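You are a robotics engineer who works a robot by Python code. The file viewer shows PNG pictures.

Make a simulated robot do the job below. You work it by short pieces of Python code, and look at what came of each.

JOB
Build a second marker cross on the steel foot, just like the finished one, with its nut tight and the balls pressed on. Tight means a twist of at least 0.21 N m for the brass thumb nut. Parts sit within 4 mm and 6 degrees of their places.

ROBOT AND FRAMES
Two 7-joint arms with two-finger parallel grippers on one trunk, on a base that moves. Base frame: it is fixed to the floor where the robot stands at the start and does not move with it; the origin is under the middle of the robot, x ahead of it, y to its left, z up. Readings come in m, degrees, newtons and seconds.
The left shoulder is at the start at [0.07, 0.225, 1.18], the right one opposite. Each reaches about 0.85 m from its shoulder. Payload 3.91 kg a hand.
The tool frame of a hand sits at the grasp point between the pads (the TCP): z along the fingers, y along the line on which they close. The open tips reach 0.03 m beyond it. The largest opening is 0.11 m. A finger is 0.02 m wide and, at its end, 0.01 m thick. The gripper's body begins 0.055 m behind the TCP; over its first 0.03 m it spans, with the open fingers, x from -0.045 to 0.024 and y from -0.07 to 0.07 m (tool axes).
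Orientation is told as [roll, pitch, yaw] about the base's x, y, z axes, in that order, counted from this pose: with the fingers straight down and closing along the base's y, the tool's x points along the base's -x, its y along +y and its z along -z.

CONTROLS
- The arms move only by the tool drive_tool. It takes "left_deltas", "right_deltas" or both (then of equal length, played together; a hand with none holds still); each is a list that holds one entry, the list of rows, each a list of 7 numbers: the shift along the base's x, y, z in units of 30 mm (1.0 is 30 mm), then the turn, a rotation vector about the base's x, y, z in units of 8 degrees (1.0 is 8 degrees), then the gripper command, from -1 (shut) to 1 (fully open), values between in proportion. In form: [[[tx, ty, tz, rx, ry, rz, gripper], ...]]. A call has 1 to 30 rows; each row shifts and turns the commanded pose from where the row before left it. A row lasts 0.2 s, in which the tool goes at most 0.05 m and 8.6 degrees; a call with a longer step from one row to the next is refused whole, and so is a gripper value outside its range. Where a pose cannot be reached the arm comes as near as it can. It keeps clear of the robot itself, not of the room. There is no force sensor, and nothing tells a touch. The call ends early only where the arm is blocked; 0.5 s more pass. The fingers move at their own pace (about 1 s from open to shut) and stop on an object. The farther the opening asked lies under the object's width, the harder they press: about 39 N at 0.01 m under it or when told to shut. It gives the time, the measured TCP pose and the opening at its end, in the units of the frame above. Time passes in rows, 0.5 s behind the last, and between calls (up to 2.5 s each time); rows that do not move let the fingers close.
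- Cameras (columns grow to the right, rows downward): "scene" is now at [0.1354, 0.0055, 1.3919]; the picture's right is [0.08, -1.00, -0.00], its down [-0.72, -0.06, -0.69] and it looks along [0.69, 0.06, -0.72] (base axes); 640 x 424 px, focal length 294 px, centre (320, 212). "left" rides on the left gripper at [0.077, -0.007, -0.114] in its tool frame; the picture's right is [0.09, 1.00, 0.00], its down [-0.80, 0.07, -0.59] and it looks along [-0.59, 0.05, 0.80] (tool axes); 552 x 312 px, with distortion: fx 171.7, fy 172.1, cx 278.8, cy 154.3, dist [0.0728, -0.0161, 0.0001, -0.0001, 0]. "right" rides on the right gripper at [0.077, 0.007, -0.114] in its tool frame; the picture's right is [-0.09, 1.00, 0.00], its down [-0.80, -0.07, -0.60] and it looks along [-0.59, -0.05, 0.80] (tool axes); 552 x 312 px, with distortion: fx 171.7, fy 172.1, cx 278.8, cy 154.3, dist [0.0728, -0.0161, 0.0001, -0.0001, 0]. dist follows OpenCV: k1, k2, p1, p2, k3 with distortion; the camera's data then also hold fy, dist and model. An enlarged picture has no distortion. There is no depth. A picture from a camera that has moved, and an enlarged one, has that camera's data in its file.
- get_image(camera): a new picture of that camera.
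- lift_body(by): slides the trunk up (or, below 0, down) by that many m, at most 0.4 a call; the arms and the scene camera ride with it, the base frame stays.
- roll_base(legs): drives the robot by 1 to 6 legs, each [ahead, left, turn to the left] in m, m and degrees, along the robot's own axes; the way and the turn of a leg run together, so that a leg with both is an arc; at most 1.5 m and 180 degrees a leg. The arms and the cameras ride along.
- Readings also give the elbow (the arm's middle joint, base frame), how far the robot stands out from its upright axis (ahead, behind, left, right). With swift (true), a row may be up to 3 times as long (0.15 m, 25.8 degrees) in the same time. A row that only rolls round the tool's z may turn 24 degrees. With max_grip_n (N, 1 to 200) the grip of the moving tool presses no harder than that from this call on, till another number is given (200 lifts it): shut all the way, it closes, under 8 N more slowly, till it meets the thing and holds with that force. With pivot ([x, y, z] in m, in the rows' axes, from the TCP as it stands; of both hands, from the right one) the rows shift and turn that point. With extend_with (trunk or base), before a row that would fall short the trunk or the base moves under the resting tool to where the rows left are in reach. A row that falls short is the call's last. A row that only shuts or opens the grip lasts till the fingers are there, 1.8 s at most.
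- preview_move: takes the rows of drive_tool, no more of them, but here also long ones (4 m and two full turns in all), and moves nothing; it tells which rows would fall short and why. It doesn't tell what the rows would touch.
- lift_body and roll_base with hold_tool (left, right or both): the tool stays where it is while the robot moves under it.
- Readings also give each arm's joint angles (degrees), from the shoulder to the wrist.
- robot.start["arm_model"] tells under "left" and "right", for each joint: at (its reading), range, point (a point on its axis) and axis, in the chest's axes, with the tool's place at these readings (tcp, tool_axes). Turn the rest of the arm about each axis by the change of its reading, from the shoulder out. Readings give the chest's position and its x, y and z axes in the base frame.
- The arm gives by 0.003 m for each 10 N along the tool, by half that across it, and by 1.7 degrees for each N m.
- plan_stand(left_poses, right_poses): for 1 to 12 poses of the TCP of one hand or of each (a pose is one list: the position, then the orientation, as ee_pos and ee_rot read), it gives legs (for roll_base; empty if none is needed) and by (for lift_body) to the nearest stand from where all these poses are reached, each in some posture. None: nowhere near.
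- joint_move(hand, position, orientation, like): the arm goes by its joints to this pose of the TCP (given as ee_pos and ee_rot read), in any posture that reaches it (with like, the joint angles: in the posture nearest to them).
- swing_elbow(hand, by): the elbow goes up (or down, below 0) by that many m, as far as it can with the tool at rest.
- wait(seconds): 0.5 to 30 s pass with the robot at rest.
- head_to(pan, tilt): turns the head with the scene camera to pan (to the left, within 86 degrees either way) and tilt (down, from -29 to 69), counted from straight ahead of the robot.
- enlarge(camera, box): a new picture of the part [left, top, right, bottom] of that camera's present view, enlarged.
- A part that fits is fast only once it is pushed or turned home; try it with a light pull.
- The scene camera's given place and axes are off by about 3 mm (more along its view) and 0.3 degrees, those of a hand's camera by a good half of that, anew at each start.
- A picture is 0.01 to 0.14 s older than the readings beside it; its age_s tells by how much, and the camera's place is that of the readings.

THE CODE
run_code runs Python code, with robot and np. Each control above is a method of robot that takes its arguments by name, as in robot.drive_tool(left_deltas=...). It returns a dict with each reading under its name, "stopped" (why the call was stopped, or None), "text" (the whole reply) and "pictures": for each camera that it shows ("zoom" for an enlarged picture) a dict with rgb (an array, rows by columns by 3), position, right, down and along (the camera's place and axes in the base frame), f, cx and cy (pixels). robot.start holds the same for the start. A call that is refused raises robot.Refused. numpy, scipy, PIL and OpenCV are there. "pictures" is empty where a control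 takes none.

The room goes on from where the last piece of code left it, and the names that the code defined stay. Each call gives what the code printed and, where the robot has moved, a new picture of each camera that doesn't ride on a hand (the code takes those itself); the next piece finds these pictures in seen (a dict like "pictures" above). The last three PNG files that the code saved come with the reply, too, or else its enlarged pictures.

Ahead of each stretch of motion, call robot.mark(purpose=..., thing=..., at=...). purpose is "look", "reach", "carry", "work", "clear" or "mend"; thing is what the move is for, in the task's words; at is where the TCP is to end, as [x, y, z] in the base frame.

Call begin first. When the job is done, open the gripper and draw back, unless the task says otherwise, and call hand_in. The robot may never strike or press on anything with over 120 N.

Request:
begin()

```text
The code runs in /workdir/runs/start0.
time_s: 0.0
left_ee_pos: [0.5012, 0.113, 1.154]
left_ee_rot: [0.0, 0.0, 0.1]
left_gripper_width: 0.1102
left_joint angles: [141.0, 17.3, -121.8, 85.0, -83.7, 48.6, 146.4]
left_elbow: [0.2622, 0.3, 1.3995]
right_ee_pos: [0.4218, -0.29, 1.1669]
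right_ee_rot: [0.0, 0.0, 0.0]
right_gripper_width: 0.1101
right_joint angles: [-10.1, 144.6, 28.4, 107.1, -77.8, 53.2, 132.9]
right_elbow: [0.1317, -0.3903, 1.4244]
trunk travel left (down, up): [-0.675, 0.265]
robot x, y, heading: [0.0027, 0.0001, 0.3]
stands out: [0.553, 0.265, 0.375, 0.471]
chest position: [0.0045, -0.0011, 1.1788]
chest axes: [[1.0, 0.0, -0.0037], [0.0, 1.0, 0.0008], [0.0037, -0.0008, 1.0]]
head pan, tilt: [4.7, 46.0]
at 0 s; pictures: scene
```

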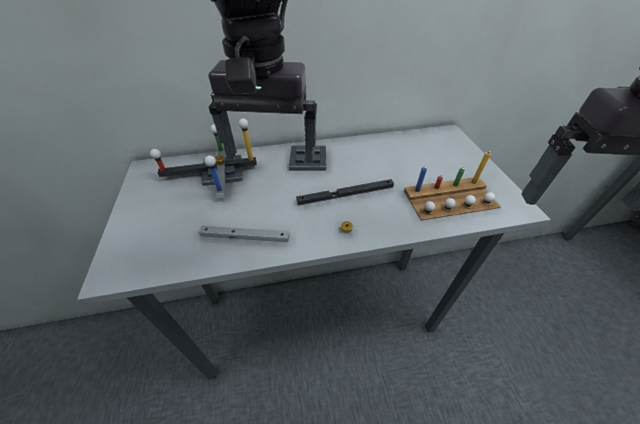

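```python
from PIL import Image
import json
print(robot.start.keys())
for k,v in robot.start.items():
    if k not in ('pictures',): print(k, v)
def save(p,name,scale=1):
    im=Image.fromarray(np.asarray(p['rgb']).astype(np.uint8))
    if scale!=1: im=im.resize((int(im.width*scale),int(im.height*scale)),Image.LANCZOS)
    im.save(name)
def info(p): return {k:(np.round(v,4).tolist() if k!='rgb' and not isinstance(v,str) else (v.shape if k=='rgb' else v)) for k,v in p.items()}
S0=robot.start['pictures']['scene']
print(info(S0))
z1=robot.enlarge(camera='scene',box=[140,105,280,215])['pictures']['zoom'];print(info(z1));save(z1,'z1.png')
z2=robot.enlarge(camera='scene',box=[270,130,410,240])['pictures']['zoom'];save(z2,'z2.png')
z3=robot.enlarge(camera='scene',box=[390,135,520,235])['pictures']['zoom'];save(z3,'z3.png')
```

```text
dict_keys(['stopped', 'text', 'time_s', 'left_ee_pos', 'left_ee_rot', 'left_gripper_width', 'left_joint angles', 'left_elbow', 'right_ee_pos', 'right_ee_rot', 'right_gripper_width', 'right_joint angles', 'right_elbow', 'trunk travel left (down, up)', 'robot x, y, heading', 'stands out', 'chest position', 'chest axes', 'head pan, tilt', 'pictures', 'arm_model'])
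stopped None
text time_s: 0.0
left_ee_pos: [0.5012, 0.113, 1.154]
left_ee_rot: [0.0, 0.0, 0.1]
left_gripper_width: 0.1102
left_joint angles: [141.0, 17.3, -121.8, 85.0, -83.7, 48.6, 146.4]
left_elbow: [0.2622, 0.3, 1.3995]
right_ee_pos: [0.4218, -0.29, 1.1669]
right_ee_rot: [0.0, 0.0, 0.0]
right_gripper_width: 0.1101
right_joint angles: [-10.1, 144.6, 28.4, 107.1, -77.8, 53.2, 132.9]
right_elbow: [0.1317, -0.3903, 1.4244]
trunk travel left (down, up): [-0.675, 0.265]
robot x, y, heading: [0.0027, 0.0001, 0.3]
stands out: [0.553, 0.265, 0.375, 0.471]
chest position: [0.0045, -0.0011, 1.1788]
chest axes: [[1.0, 0.0, -0.0037], [0.0, 1.0, 0.0008], [0.0037, -0.0008, 1.0]]
head pan, tilt: [4.7, 46.0]
time_s 0.0
left_ee_pos [0.5012, 0.113, 1.154]
left_ee_rot [0.0, 0.0, 0.1]
left_gripper_width 0.1102
left_joint angles [141.0, 17.3, -121.8, 85.0, -83.7, 48.6, 146.4]
left_elbow [0.2622, 0.3, 1.3995]
right_ee_pos [0.4218, -0.29, 1.1669]
right_ee_rot [0.0, 0.0, 0.0]
right_gripper_width 0.1101
right_joint angles [-10.1, 144.6, 28.4, 107.1, -77.8, 53.2, 132.9]
right_elbow [0.1317, -0.3903, 1.4244]
trunk travel left (down, up) [-0.675, 0.265]
robot x, y, heading [0.0027, 0.0001, 0.3]
stands out [0.553, 0.265, 0.375, 0.471]
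chest position [0.0045, -0.0011, 1.1788]
chest axes [[1.0, 0.0, -0.0037], [0.0, 1.0, 0.0008], [0.0037, -0.0008, 1.0]]
head pan, tilt [4.7, 46.0]
arm_model {'left': {'at': [141.03, 17.26, -121.85, 84.99, -83.72, 48.57, 146.37], 'range': [[-66.0, 170.0], [-23.0, 147.0], [-147.0, 147.0], [2.0, 144.0], [-84.0, 84.0], [-115.0, 115.0], [-172.0, 172.0]], 'point': [[0.0656, 0.1559, 0.0003], [0.0656, 0.2259, 0.0003], [0.1195, 0.2527, 0.0673], [0.2564, 0.2989, 0.2209], [0.4438, 0.0832, 0.2167], [0.491, 0.1144, 0.1674], [0.4913, 0.1143, 0.1124]], 'axis': [[0.0, -1.0, 0.0008], [-0.7797, 0.0005, 0.6261], [-0.5979, -0.2973, -0.7444], [0.5643, 0.5034, -0.6543], [-0.5459, -0.367, -0.7532], [-0.5538, 0.8326, -0.0042], [-0.0067, 0.0006, 1.0]], 'slides': [False, False, False, False, False, False, False], 'tcp': [0.4922, 0.1142, -0.0226], 'tool_axes': [[-1.0, 0.0, -0.0067], [0.0, 1.0, -0.0006], [0.0067, -0.0006, -1.0]]}, 'right': {'at': [-10.06, 144.61, 28.44, 107.15, -77.84, 53.19, 132.89], 'range': [[-66.0, 170.0], [-23.0, 147.0], [-147.0, 147.0], [2.0, 144.0], [-84.0, 84.0], [-115.0, 115.0], [-172.0, 172.0]], 'point': [[0.0656, -0.1541, 0.0006], [0.0656, -0.2241, 0.0006], [0.0782, -0.2762, 0.0729], [0.1258, -0.3899, 0.2441], [0.3709, -0.2443, 0.2256], [0.412, -0.2884, 0.181], [0.4124, -0.2884, 0.126]], 'axis': [[0.0, -1.0, 0.0008], [-0.9853, 0.0001, 0.1711], [0.1395, -0.5786, 0.8036], [-0.382, 0.7173, 0.5827], [0.4026, -0.4384, 0.8036], [0.7327, 0.6805, 0.0042], [0.0065, -0.0008, -1.0]], 'slides': [False, False, False, False, False, False, False], 'tcp': [0.4133, -0.2885, -0.009], 'tool_axes': [[-1.0, 0.0001, -0.0065], [0.0001, 1.0, -0.0008], [0.0065, -0.0008, -1.0]]}}
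{'position': [0.1354, 0.0055, 1.3919], 'right': [0.0817, -0.9967, -0.0011], 'down': [-0.7198, -0.0583, -0.6917], 'along': [0.6893, 0.0573, -0.7222], 'f': 293.6, 'cx': 320.0, 'cy': 212.0, 'age_s': 0.049, 'rgb': (424, 640, 3)}
{'position': [0.1354, 0.0055, 1.3919], 'right': [0.0817, -0.9967, -0.0011], 'down': [-0.7198, -0.0583, -0.6917], 'along': [0.6893, 0.0573, -0.7222], 'f': 1131.8, 'cx': 744.0, 'cy': 412.4, 'age_s': 0.049, 'rgb': (424, 640, 3)}
at 0 s; pictures: z1.png, z2.png, z3.png
```

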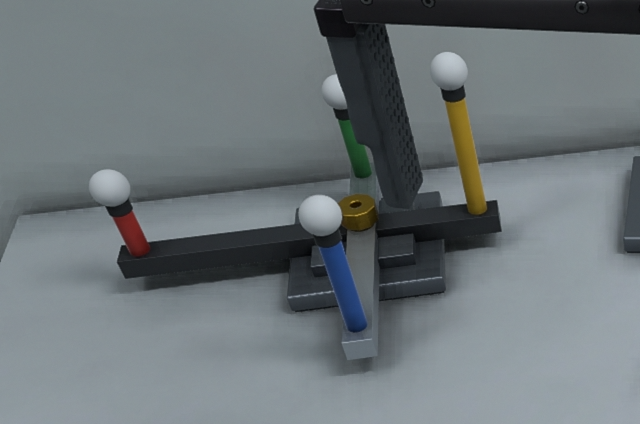

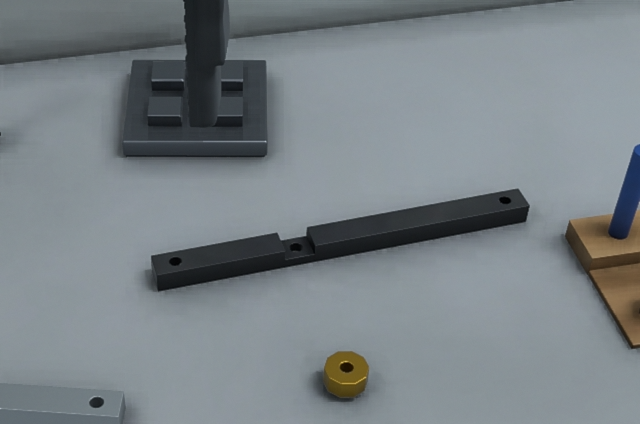

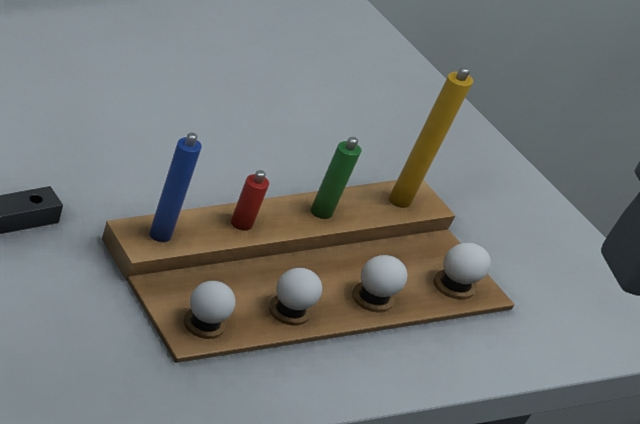

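```python
L0=robot.get_image(camera='left')['pictures']['left'];print(info(L0));save(L0,'a.png',2)
R0=robot.get_image(camera='right')['pictures']['right'];print(info(R0));save(R0,'b.png',2)
z4=robot.enlarge(camera='scene',box=[190,195,300,268])['pictures']['zoom'];save(z4,'z4.png')
```

```text
{'position': [0.4246, 0.1053, 1.2667], 'right': [-0.0884, 0.9961, 0.0017], 'down': [0.8017, 0.07, 0.5936], 'along': [0.5911, 0.0538, -0.8048], 'f': 171.7, 'cx': 278.8, 'cy': 154.3, 'fy': 172.1, 'dist': [0.0728, -0.0161, 0.0001, -0.0001, 0.0], 'model': 'radial', 'age_s': 0.048, 'rgb': (312, 552, 3)}
{'position': [0.3449, -0.2852, 1.2811], 'right': [0.0882, 0.9961, 0.0009], 'down': [0.8019, -0.0715, 0.5932], 'along': [0.591, -0.0516, -0.8051], 'f': 171.7, 'cx': 278.8, 'cy': 154.3, 'fy': 172.1, 'dist': [0.0728, -0.0161, 0.0001, -0.0001, 0.0], 'model': 'radial', 'age_s': 0.051, 'rgb': (312, 552, 3)}
at 0 s; pictures: a.png, b.png, z4.png
```

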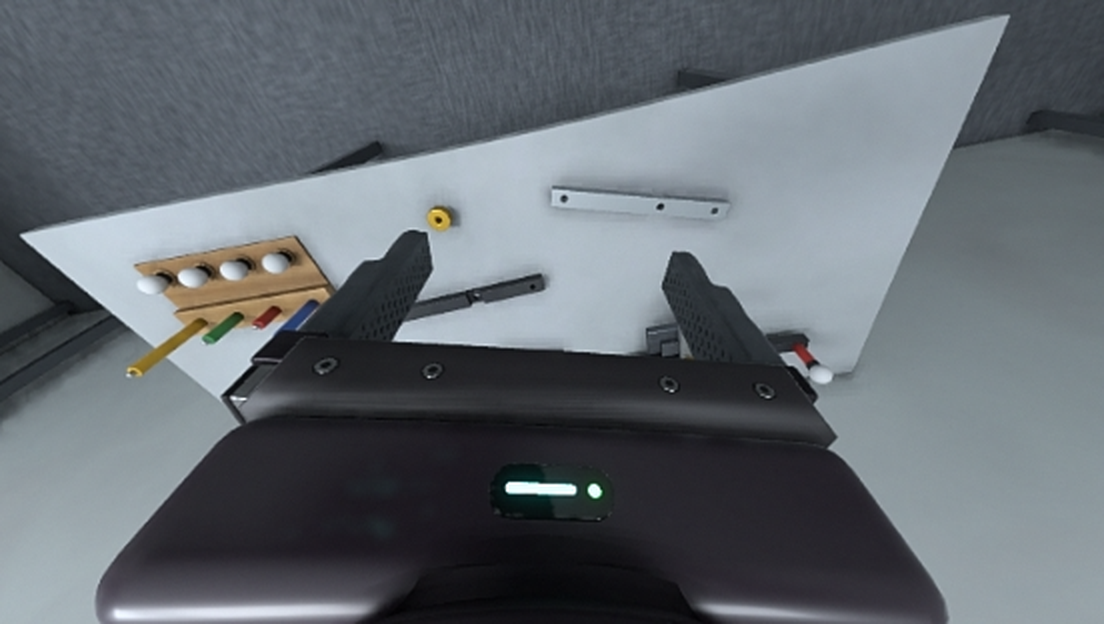

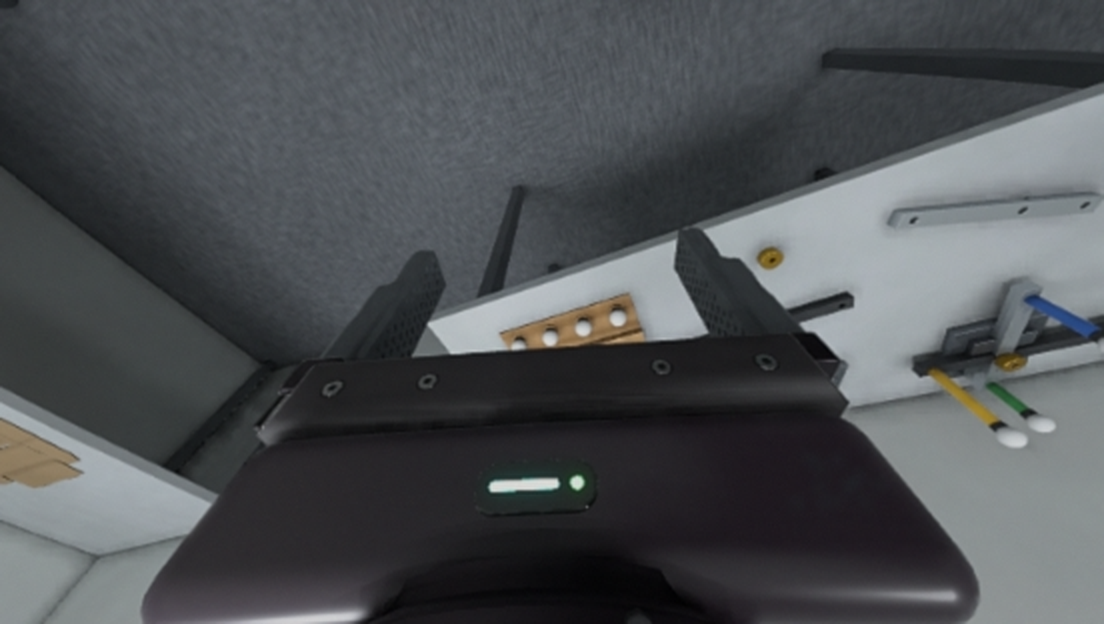

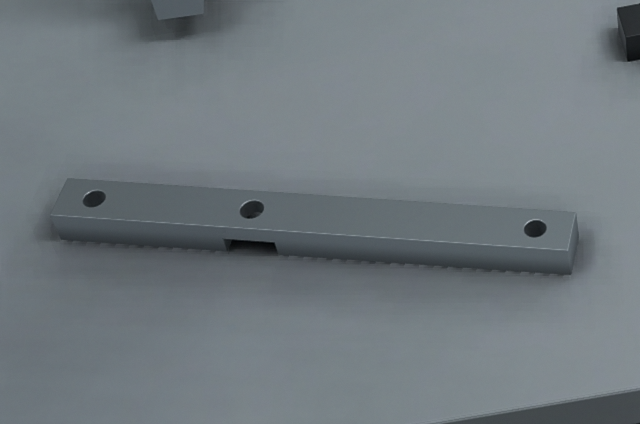

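```python
import cv2
from PIL import ImageDraw
from scipy.spatial.transform import Rotation as Rot
from scipy.optimize import least_squares
def axes(p):
    M=np.array([p['right'],p['down'],p['along']],float)
    U,_,Vt=np.linalg.svd(M); return U@Vt
def K(p): return np.array([[p['f'],0,p['cx']],[0,p.get('fy',p['f']),p['cy']],[0,0,1.]])
def ray(p,u,v):
    if p.get('dist') is not None:
        x,y=cv2.undistortPoints(np.array([[[u,v]]],float),K(p),np.array(p['dist'],float))[0,0]
    else: x,y=(u-p['cx'])/p['f'],(v-p['cy'])/p.get('fy',p['f'])
    d=np.array([x,y,1.])@axes(p); return np.array(p['position'],float),d/np.linalg.norm(d)
def proj(p,X):
    X=np.atleast_2d(np.array(X,float)); c=(X-np.array(p['position']))@axes(p).T
    D=np.array(p['dist'],float) if p.get('dist') is not None else np.zeros(5)
    return cv2.projectPoints(c,np.zeros(3),np.zeros(3),K(p),D)[0][:,0,:].squeeze()
def onz(p,u,v,z):
    o,d=ray(p,u,v); return o+d*(z-o[2])/d[2]
def tri(*obs):
    A=np.zeros((3,3));b=np.zeros(3);rs=[]
    for p,u,v in obs:
        o,d=ray(p,u,v);P=np.eye(3)-np.outer(d,d);A+=P;b+=P@o;rs.append((o,P))
    X=np.linalg.solve(A,b); return X,[round(float(np.linalg.norm(P@(X-o)))*1000,1) for o,P in rs]
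def zoom(cam,box,name=None,scale=1):
    z=robot.enlarge(camera=cam,box=[int(round(b)) for b in box])['pictures']['zoom']
    if name: save(z,name,scale)
    return z
np.set_printoptions(precision=4,suppress=True)
zl1=zoom('left',[200,80,380,180],'a.png',2);print(info(zl1))
zl2=zoom('left',[50,100,190,200],'b.png',2);print(info(zl2))
zr1=zoom('right',[440,130,552,230],'c.png',2);print(info(zr1))
```

```text
{'position': [0.4246, 0.1053, 1.2667], 'right': [-0.0884, 0.9961, 0.0017], 'down': [0.8017, 0.07, 0.5936], 'along': [0.5911, 0.0538, -0.8048], 'f': 537.0, 'cx': 242.6, 'cy': 231.6, 'age_s': 0.048, 'rgb': (315, 552, 3)}
{'position': [0.4246, 0.1053, 1.2667], 'right': [-0.0884, 0.9961, 0.0017], 'down': [0.8017, 0.07, 0.5936], 'along': [0.5911, 0.0538, -0.8048], 'f': 553.3, 'cx': 759.0, 'cy': 170.6, 'age_s': 0.048, 'rgb': (315, 552, 3)}
{'position': [0.3449, -0.2852, 1.2811], 'right': [0.0882, 0.9961, 0.0009], 'down': [0.8019, -0.0715, 0.5932], 'along': [0.591, -0.0516, -0.8051], 'f': 570.0, 'cx': -329.9, 'cy': 76.8, 'age_s': 0.051, 'rgb': (315, 552, 3)}
at 0 s; pictures: a.png, b.png, c.png
```

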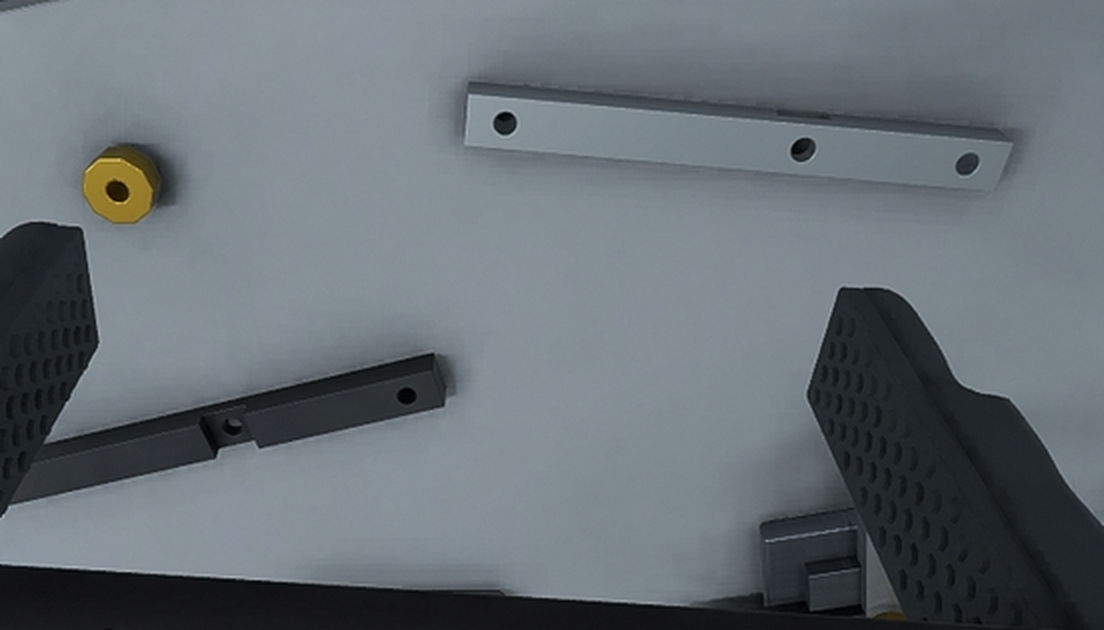

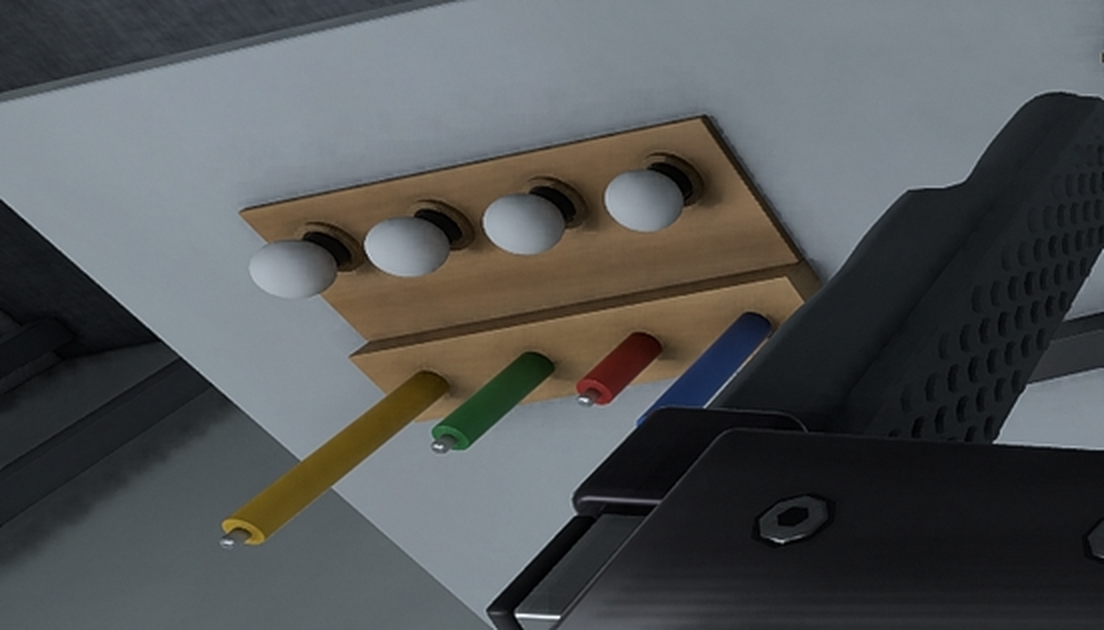

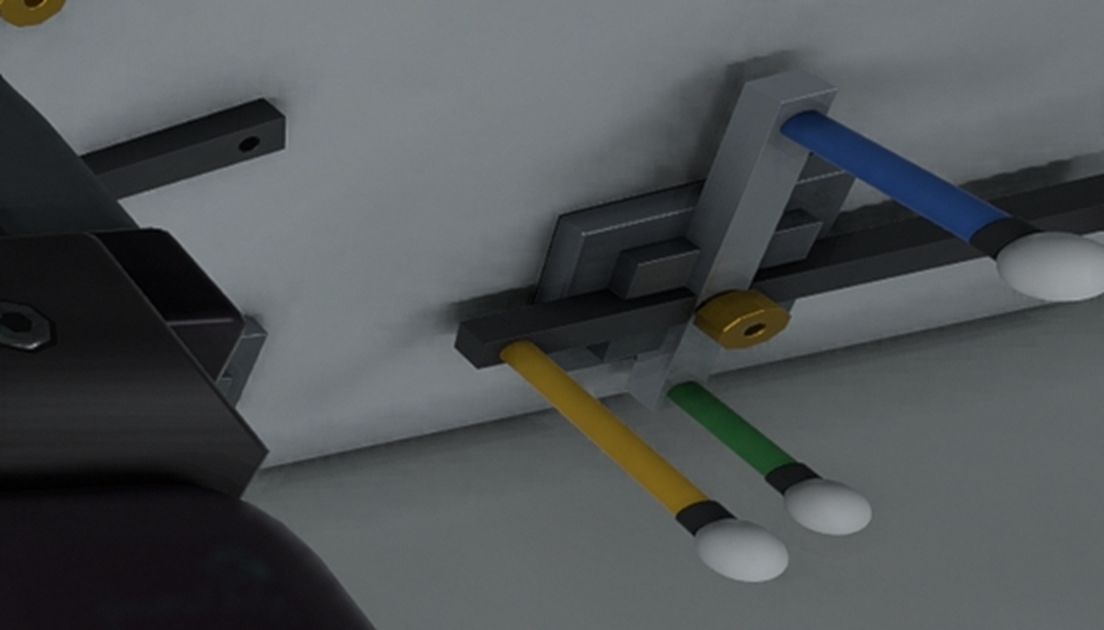

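```python
def h(p,u,v): return (p,u/2,v/2)
print('grey short',tri((z4,94,199),h(zl1,967,164)))
print('grey mid',tri((z4,252,209),h(zl1,803,149)))
print('grey long',tri((z4,535,228),h(zl1,505,123)))
print('nut',tri((z2,346,367),h(zl1,117,190)))
print('blk short',tri((z2,175,261),h(zl1,407,395)),tri((z2,175,261),h(zr1,249,144)),tri(h(zl1,407,395),h(zr1,249,144)))
print('blk mid',tri((z2,296,247),h(zl1,232,427)))
print('yellow tip',tri((z3,464,72),h(zl2,228,543)))
print('green tip',tri((z3,353,141),h(zl2,439,447)))
print('red tip',tri((z3,260,174),h(zl2,586,400)))
for a,b in [((213,302),(643,200)),((299,289),(523,223)),((384,276),(407,246)),((467,263),(293,269))]:
    print('ball',tri((z3,*a),h(zl2,*b)))
print('model nut',tri((z1,356,205),h(zr1,754,329)))
print('model yellow ball',tri((z1,449,71),h(zr1,741,550)))
print('model blue ball',tri((z1,320,215),h(zr1,1060,266)))
print('model green ball',tri((z1,339,92),h(zr1,827,507)))
```

```text
grey short (array([0.5608, 0.3076, 0.8643]), [2.4, 2.4])
grey mid (array([0.5595, 0.2417, 0.8665]), [2.1, 2.1])
grey long (array([0.5589, 0.127 , 0.8674]), [1.8, 1.8])
nut (array([ 0.5972, -0.0205,  0.8694]), [1.2, 1.2])
blk short (array([0.6807, 0.0954, 0.8709]), [1.1, 1.1]) (array([0.6818, 0.0964, 0.867 ]), [1.6, 1.6]) (array([0.6811, 0.0946, 0.8681]), [1.8, 1.8])
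blk mid (array([0.7112, 0.0159, 0.8615]), [0.8, 0.8])
yellow tip (array([ 0.786 , -0.3658,  0.965 ]), [1.0, 1.0])
green tip (array([ 0.7702, -0.3123,  0.9223]), [0.6, 0.6])
red tip (array([ 0.754 , -0.2583,  0.9058]), [0.4, 0.4])
ball (array([ 0.6727, -0.2247,  0.8739]), [0.8, 0.8])
ball (array([ 0.6881, -0.2775,  0.8737]), [0.8, 0.8])
ball (array([ 0.7045, -0.3313,  0.8727]), [0.7, 0.7])
ball (array([ 0.7206, -0.3848,  0.8726]), [0.8, 0.8])
model nut (array([0.7862, 0.3419, 0.9015]), [1.7, 1.7])
model yellow ball (array([0.8116, 0.2614, 0.9979]), [1.7, 1.7])
model blue ball (array([0.6767, 0.3101, 0.9752]), [1.5, 1.5])
model green ball (array([0.8495, 0.3617, 0.9552]), [1.6, 1.6])
at 0 s; pictures: none, as the robot has not moved
```

```python
zf=zoom('scene',[275,135,345,181],'a.png',2);print(info(zf))
zm=zoom('scene',[185,145,265,205],'b.png',2);print(info(zm))
zm2=zoom('scene',[145,135,225,195],'c.png',2);print(info(zm2))
```

```text
{'position': [0.1354, 0.0055, 1.3919], 'right': [0.0817, -0.9967, -0.0011], 'down': [-0.7198, -0.0583, -0.6917], 'along': [0.6893, 0.0573, -0.7222], 'f': 2684.5, 'cx': 411.4, 'cy': 705.7, 'age_s': 0.049, 'rgb': (424, 640, 3)}
{'position': [0.1354, 0.0055, 1.3919], 'right': [0.0817, -0.9967, -0.0011], 'down': [-0.7198, -0.0583, -0.6917], 'along': [0.6893, 0.0573, -0.7222], 'f': 2074.9, 'cx': 991.3, 'cy': 473.5, 'age_s': 0.049, 'rgb': (424, 640, 3)}
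{'position': [0.1354, 0.0055, 1.3919], 'right': [0.0817, -0.9967, -0.0011], 'down': [-0.7198, -0.0583, -0.6917], 'along': [0.6893, 0.0573, -0.7222], 'f': 2074.9, 'cx': 1274.0, 'cy': 544.1, 'age_s': 0.049, 'rgb': (424, 640, 3)}
at 0 s; pictures: a.png, b.png, c.png
```

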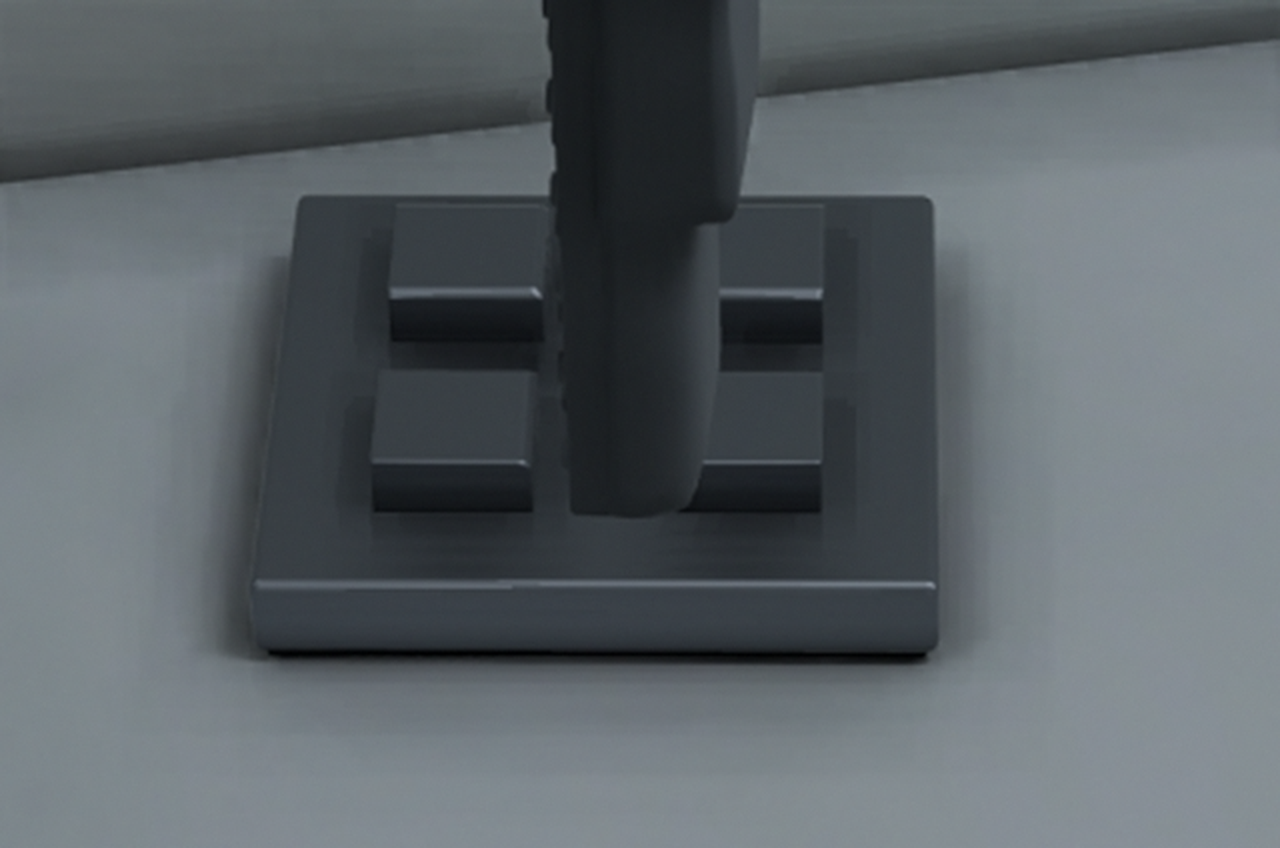

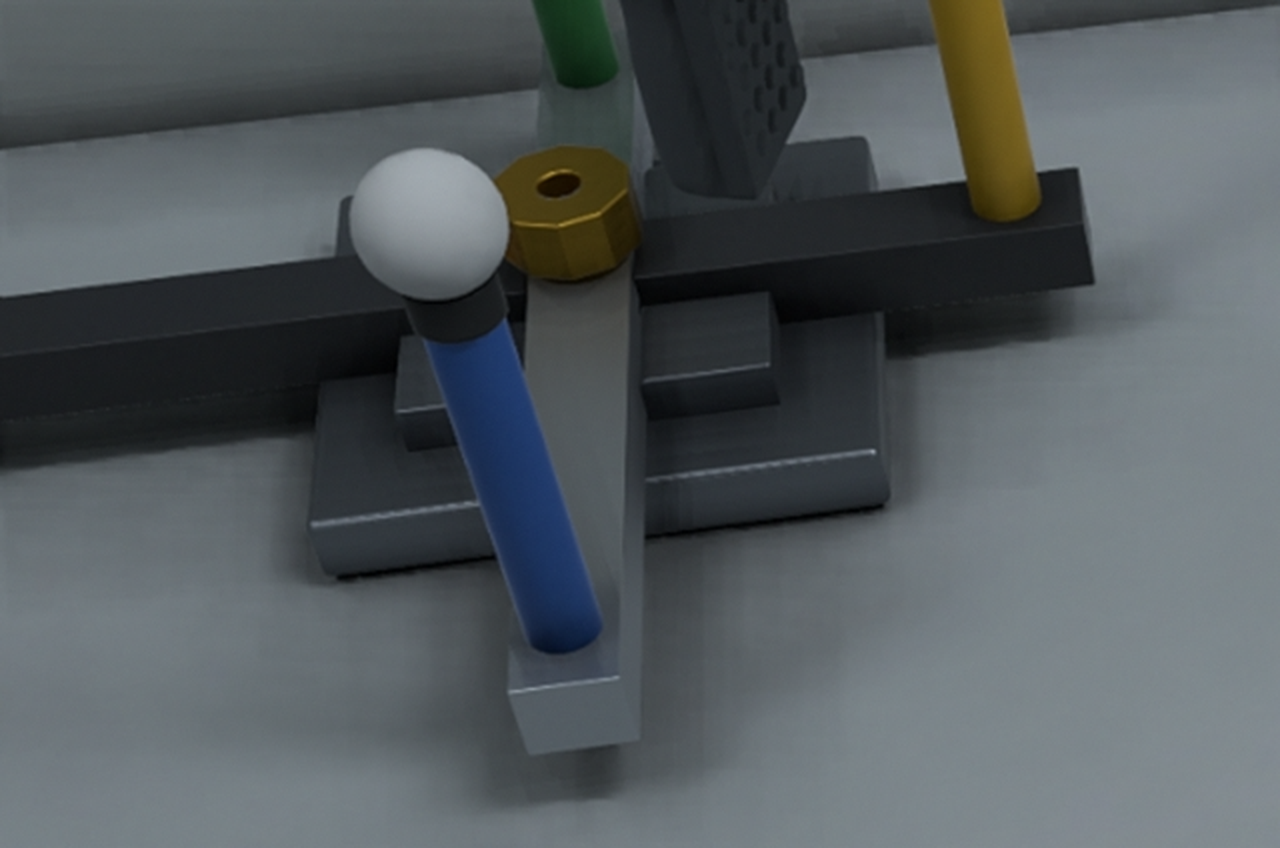

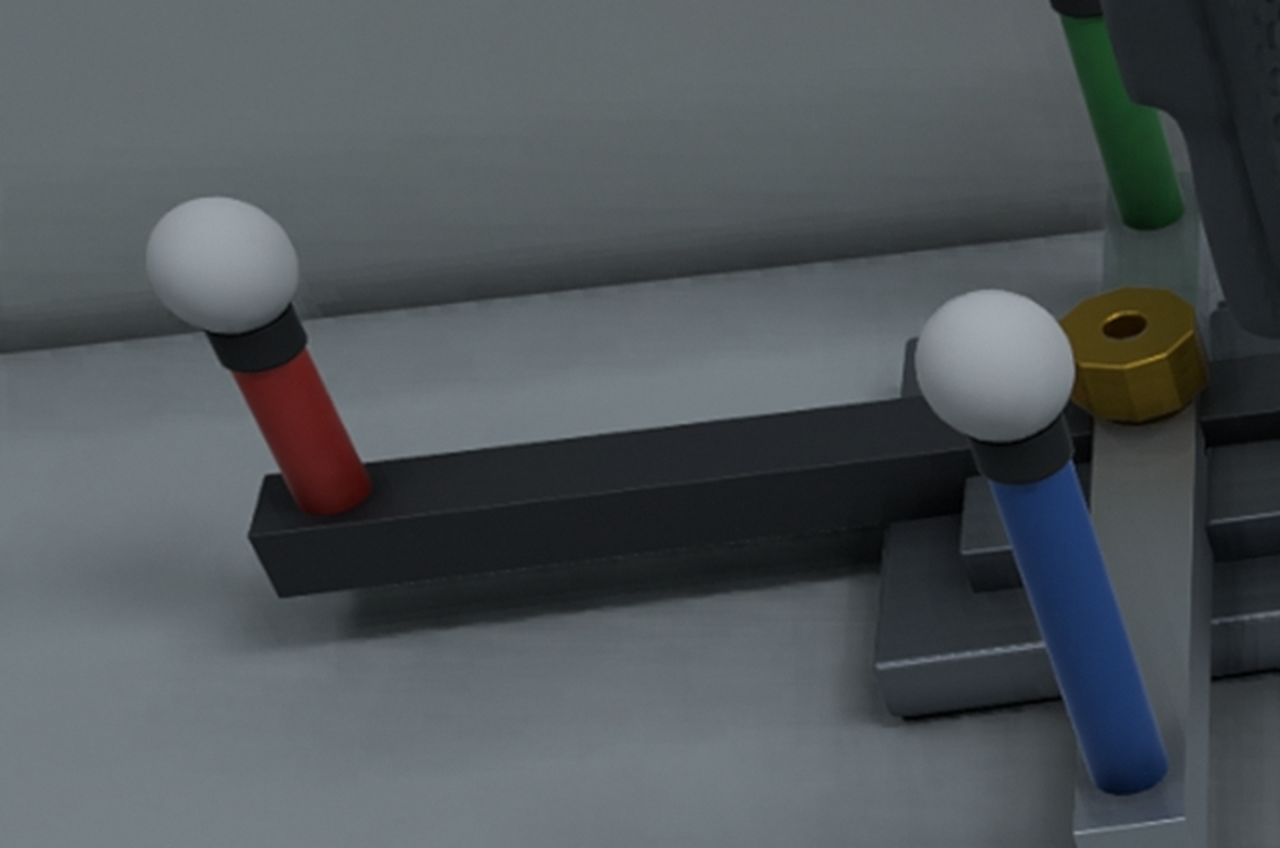

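```python
T=0.85
def oz(p,u,v,z,s=2): return onz(p,u/s,v/s,z)
for n,(u,v) in dict(fl=(254,582),fr=(938,584),br=(935,198),bl=(299,197)).items(): print(n,oz(zf,u,v,T+0.016))
print('bottom',oz(zf,262,652,T),oz(zf,935,654,T))
for n,(u,v) in dict(a=(372,461),b=(531,461),c=(534,371),d=(378,371),e=(389,290),f=(543,290),g=(396,204),h=(823,461),i=(824,205)).items(): print(n,oz(zf,u,v,T+0.026))
print('blockbottom',oz(zf,374,511,T+0.016),oz(zf,821,512,T+0.016))
zt=T+0.032
print('model red',oz(zm2,331,490,zt),'yellow',oz(zm,1006,198,zt),'blue',oz(zm,564,628,zt),'green',oz(zm,586,66,zt),'nut',oz(zm,558,184,zt+0.016))
print('black bar',[onz(z2,u,v,T+0.016) for u,v in [(175,261),(505,200)]],onz(z2,296,247,T+0.008))
print('corners',[onz(z2,u,v,T+0.016) for u,v in [(152,255),(157,274),(529,205),(520,189)]],[onz(z2,u,v,T) for u,v in [(158,290),(526,221)]])
print('grey',[onz(z4,u,v,T+0.016) for u,v in [(94,199),(252,209),(535,228),(68,179),(52,215),(571,251),(577,212)]],[onz(z4,u,v,T) for u,v in [(60,239),(570,274)]])
print('table',[onz(S0,u,v,T) for u,v in [(79,297),(550,219),(457,124),(131,161)]])
```

```text
fl [0.8123 0.1524 0.866 ]
fr [0.8205 0.0439 0.866 ]
br [0.9288 0.0516 0.866 ]
bl [0.9203 0.1614 0.866 ]
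bottom [0.8148 0.1528 0.85  ] [0.823  0.0443 0.85  ]
a [0.8322 0.1357 0.876 ]
b [0.8342 0.1103 0.876 ]
c [0.8586 0.1127 0.876 ]
d [0.8566 0.1381 0.876 ]
e [0.8794 0.1395 0.876 ]
f [0.8815 0.1139 0.876 ]
g [0.9046 0.1418 0.876 ]
h [0.838  0.0636 0.876 ]
i [0.9101 0.0694 0.876 ]
blockbottom [0.8323 0.136  0.866 ] [0.8379 0.064  0.866 ]
model red [0.7499 0.4959 0.882 ] yellow [0.8186 0.2637 0.882 ] blue [0.682  0.3124 0.882 ] green [0.8578 0.3647 0.882 ] nut [0.7946 0.3462 0.898 ]
black bar [array([0.685 , 0.0971, 0.866 ]), array([ 0.7667, -0.1297,  0.866 ])] [0.7141 0.0166 0.858 ]
corners [array([0.6896, 0.1134, 0.866 ]), array([0.6715, 0.1075, 0.866 ]), array([ 0.7626, -0.1463,  0.866 ]), array([ 0.7799, -0.1415,  0.866 ])] [array([0.6724, 0.1079, 0.85  ]), array([ 0.7637, -0.1471,  0.85  ])]
grey [array([0.5598, 0.3093, 0.866 ]), array([0.5598, 0.2441, 0.866 ]), array([0.5592, 0.129 , 0.866 ]), array([0.5694, 0.3237, 0.866 ]), array([0.5502, 0.3232, 0.866 ]), array([0.5488, 0.1128, 0.866 ]), array([0.5688, 0.1136, 0.866 ])] [array([0.5507, 0.325 , 0.85  ]), array([0.5497, 0.1147, 0.85  ])]
table [array([0.3788, 0.5103, 0.85  ]), array([ 0.6748, -0.5256,  0.85  ]), array([ 1.1272, -0.4049,  0.85  ]), array([0.8219, 0.6444, 0.85  ])]
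at 0 s; pictures: none, as the robot has not moved
```

```python
za=zoom('scene',[0,270,160,376],'a.png',1)
zb=zoom('scene',[480,170,640,276],'b.png',1)
print(info(za),info(zb))
for poses in ([[0.871,0.1025,0.90,0,0,4]],[[0.96,0.11,0.98,0,0,4],[0.56,0.24,0.88,0,0,90]]):
    try:
        r=robot.plan_stand(left_poses=poses);print(r['text'])
    except Exception as e: print(e)
r=robot.plan_stand(right_poses=[[0.96,0.11,0.98,0,0,4],[0.786,-0.366,0.95,0,0,4],[0.6,-0.02,0.88,0,0,0]]);print(r['text'])
```

```text
{'position': [0.1354, 0.0055, 1.3919], 'right': [0.0817, -0.9967, -0.0011], 'down': [-0.7198, -0.0583, -0.6917], 'along': [0.6893, 0.0573, -0.7222], 'f': 1174.5, 'cx': 1280.0, 'cy': -232.0, 'age_s': 0.049, 'rgb': (424, 640, 3)} {'position': [0.1354, 0.0055, 1.3919], 'right': [0.0817, -0.9967, -0.0011], 'down': [-0.7198, -0.0583, -0.6917], 'along': [0.6893, 0.0573, -0.7222], 'f': 1174.5, 'cx': -640.0, 'cy': 168.0, 'age_s': 0.049, 'rgb': (424, 640, 3)}
legs: [[0.3, 0.0, 0.0]]
by: 0.0
legs: [[0.375, -0.075, 0.0]]
by: 0.1
legs: [[0.375, 0.075, 0.0], [0.0, 0.0, 15.0]]
by: 0.1
at 0 s; pictures: scene, a.png, b.png
```

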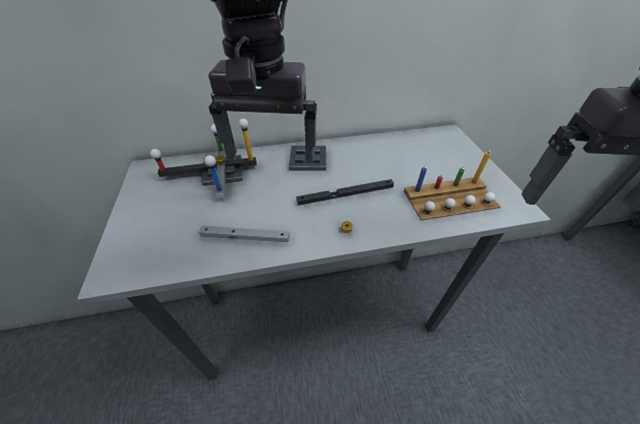

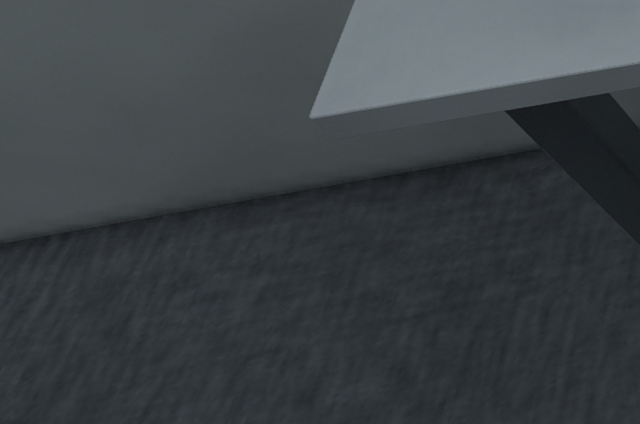

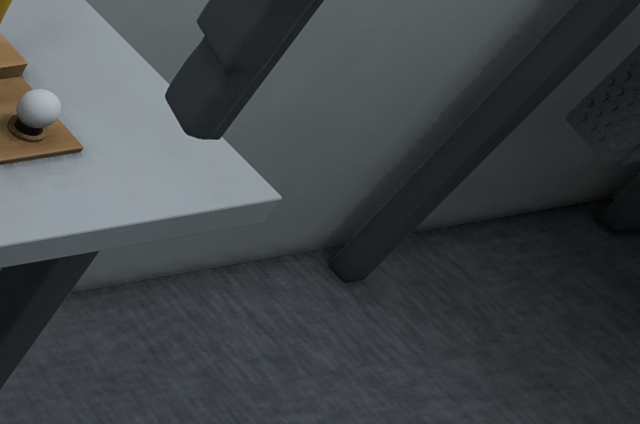

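```python
W=[onz(za,0,242,0),onz(za,537,150,0),onz(zb,80,292,0),onz(zb,320,249,0),onz(zb,590,202,0)]
n=np.array([np.cos(np.radians(16.2)),np.sin(np.radians(16.2)),0])
print(W,[w@n for w in W])
print('table far',np.array([0.8219,0.6444,0])@n,'near',np.array([0.3788,0.5103,0])@n,'foot',np.array([0.871,0.1025,0])@n)
print('legs',[onz(S0,u,v,0) for u,v in [(212,378),(430,332),(215,303),(402,269)]])
AM=robot.start['arm_model']
def fk(hand,q):
    m=AM[hand];Rm=np.eye(3);t=np.zeros(3);pts=[]
    for i in range(7):
        a=np.array(m['axis'][i]);a=a/np.linalg.norm(a);p=np.array(m['point'][i])
        pts.append(Rm@p+t)
        Ri=Rot.from_rotvec(a*np.radians(q[i]-m['at'][i])).as_matrix()
        t=Rm@(p-Ri@p)+t;Rm=Rm@Ri
    return Rm@np.array(m['tcp'])+t,Rm@np.array(m['tool_axes']).T,pts
for hd in ('left','right'):
    P=np.array(AM[hd]['point']+[AM[hd]['tcp']]);print(np.linalg.norm(np.diff(P,axis=0),axis=1))
```

```text
[array([0.5665, 1.5641, 0.    ]), array([0.7288, 0.9891, 0.    ]), array([ 1.2956, -0.9736,  0.    ]), array([ 1.4112, -1.3694,  0.    ]), array([ 1.5474, -1.8448,  0.    ])] [np.float64(0.9803597569021876), np.float64(0.9758108625635432), np.float64(0.9725814355320714), np.float64(0.9731006813561932), np.float64(0.9712583987482261)]
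table far 0.9690472489895589 near 0.5061284095462447 foot 0.8650123885936384
legs [array([0.4509, 0.4945, 0.    ]), array([ 0.7248, -0.4651,  0.    ]), array([0.7851, 0.5938, 0.    ]), array([ 1.0653, -0.372 ,  0.    ])]
[0.07   0.0901 0.2109 0.2858 0.075  0.055  0.135 ]
[0.07   0.09   0.211  0.2857 0.075  0.055  0.135 ]
at 0 s; pictures: none, as the robot has not moved
```

```python
R0m=np.diag([-1.,1,-1])
def RT(rpy): return Rot.from_euler('xyz',rpy,degrees=True).as_matrix()@R0m
def rpy_of(Rm): return Rot.from_matrix(Rm@R0m.T).as_euler('xyz',degrees=True)
def ik(hand,pos,Rm,base,zc,q0=None,tries=6,seed=0):
    bx,by,bh=base;Rb=Rot.from_euler('z',bh,degrees=True).as_matrix()
    p=Rb.T@(np.array(pos)-np.array([bx+0.004,by,zc]));Rt=Rb.T@Rm
    rg=np.array(AM[hand]['range']);mid=rg.mean(1);hw=(rg[:,1]-rg[:,0])/2
    def f(q):
        t,Rr,_=fk(hand,q)
        return np.r_[(t-p)*1000,Rot.from_matrix(Rr@Rt.T).as_rotvec()*300,0.7*((q-mid)/hw)**4]
    best=None;rs=np.random.RandomState(seed)
    for k in range(tries):
        s=np.array(AM[hand]['at'] if q0 is None else q0) if k==0 else mid+hw*rs.uniform(-.8,.8,7)
        s=np.clip(s,rg[:,0]+.01,rg[:,1]-.01)
        r=least_squares(f,s,bounds=(rg[:,0],rg[:,1]),max_nfev=80)
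        if best is None or r.cost<best.cost-1e-3: best=r
    return np.round(best.x),round(float(np.linalg.norm(best.fun[:6])),1)
def dl(d,l): return np.array([d*0.9603-l*0.279,d*0.279+l*0.9603])
tests=[('right',[0.871,0.1025,0.92],[0,0,16]),('right',[0.867,0.16,0.90],[0,0,94]),('right',[0.735,-0.04,0.885],[0,0,-70]),('right',[0.786,-0.366,0.97],[0,0,16]),('right',[0.6,-0.02,0.885],[0,0,16]),('right',[0.925,0.105,0.98],[0,-25,16]),('right',[0.756,0.094,1.02],[0,0,16]),('left',[0.56,0.19,0.885],[0,0,90]),('left',[0.816,0.098,0.90],[0,0,4]),('left',[0.867,0.16,0.90],[0,0,94]),('left',[0.735,-0.04,0.885],[0,0,-70])]
for d,l,zc in [(0.30,-0.10,1.18),(0.33,-0.10,1.25)]:
    b=(*dl(d,l),16);print(b,zc)
    for hd,p,o in tests: print(hd,p,o,ik(hd,p,RT(o),b,zc,tries=1))
for x in (1.0,1.05,1.1,1.2):
    print(x,robot.plan_stand(right_poses=[[x,0.0,0.98,0,0,16]])['text'])
```

```text
(np.float64(0.31599), np.float64(-0.012329999999999994), 16) 1.18
right [0.871, 0.1025, 0.92] [0, 0, 16] (array([-66., 147.,  61., 100., -59.,  15., 159.]), 107.1)
right [0.867, 0.16, 0.9] [0, 0, 94] (array([-66., 147.,  60., 103., -53.,  13.,  84.]), 152.4)
right [0.735, -0.04, 0.885] [0, 0, -70] (array([-66., 147.,  45.,  72., -84.,  51., 172.]), 272.9)
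right [0.786, -0.366, 0.97] [0, 0, 16] (array([  2., 125., -18., 115., -61.,  25., 115.]), 0.0)
right [0.6, -0.02, 0.885] [0, 0, 16] (array([-66., 138.,  54., 138., -57.,   1., 172.]), 73.0)
right [0.925, 0.105, 0.98] [0, -25, 16] (array([-66., 147.,  66., 100., -58.,  -5., 155.]), 72.5)
right [0.756, 0.094, 1.02] [0, 0, 16] (array([-66., 147.,  81., 111., -78.,  19., 170.]), 68.5)
left [0.56, 0.19, 0.885] [0, 0, 90] (array([ -22.,   10.,  -22.,  143.,    0., -115.,   98.]), 29.5)
left [0.816, 0.098, 0.9] [0, 0, 4] (array([ 104.,   -1., -115.,   73.,  -70.,   21.,  153.]), 0.0)
left [0.867, 0.16, 0.9] [0, 0, 94] (array([ 81., -15., -15.,   2., -80., -77., 172.]), 40.2)
left [0.735, -0.04, 0.885] [0, 0, -70] (array([ 105.,  -16., -112.,   80.,  -66.,   19.,  101.]), 0.0)
(np.float64(0.344799), np.float64(-0.003959999999999991), 16) 1.25
right [0.871, 0.1025, 0.92] [0, 0, 16] (array([-66., 147.,  52., 106., -49.,  11., 162.]), 114.7)
right [0.867, 0.16, 0.9] [0, 0, 94] (array([-66., 147.,  52., 108., -45.,   9.,  86.]), 162.8)
right [0.735, -0.04, 0.885] [0, 0, -70] (array([  -8.,    8.,  -20.,  123.,   12., -113.,   96.]), 0.0)
right [0.786, -0.366, 0.97] [0, 0, 16] (array([  4., 118., -29., 118., -56.,  14., 114.]), 0.0)
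right [0.6, -0.02, 0.885] [0, 0, 16] (array([-66., 147.,  34., 139., -36., -14., 172.]), 75.1)
right [0.925, 0.105, 0.98] [0, -25, 16] (array([-66., 147.,  57., 105., -49.,  -9., 159.]), 77.2)
right [0.756, 0.094, 1.02] [0, 0, 16] (array([-66., 147.,  71., 116., -68.,  15., 172.]), 68.6)
left [0.56, 0.19, 0.885] [0, 0, 90] (array([ -26.,   16.,  -26.,  139.,    5., -108.,   99.]), 0.0)
left [0.816, 0.098, 0.9] [0, 0, 4] (array([  93.,    2., -112.,   76.,  -69.,    8.,  153.]), 0.0)
left [0.867, 0.16, 0.9] [0, 0, 94] (array([  30.,  -10.,  -27.,   75.,   18., -107.,   89.]), 0.0)
left [0.735, -0.04, 0.885] [0, 0, -70] (array([  92.,  -16., -112.,   79.,  -68.,    6.,  100.]), 0.0)
1.0 legs: [[0.45, 0.075, 0.0]]
by: 0.0
1.05 legs: [[0.45, 0.15, 0.0]]
by: 0.0
1.1 legs: [[0.45, 0.15, 0.0], [0.0, 0.0, 15.0]]
by: 0.0
1.2 legs: [[0.525, 0.0, 0.0], [0.0, 0.0, 30.0]]
by: 0.0
at 0 s; pictures: scene
```

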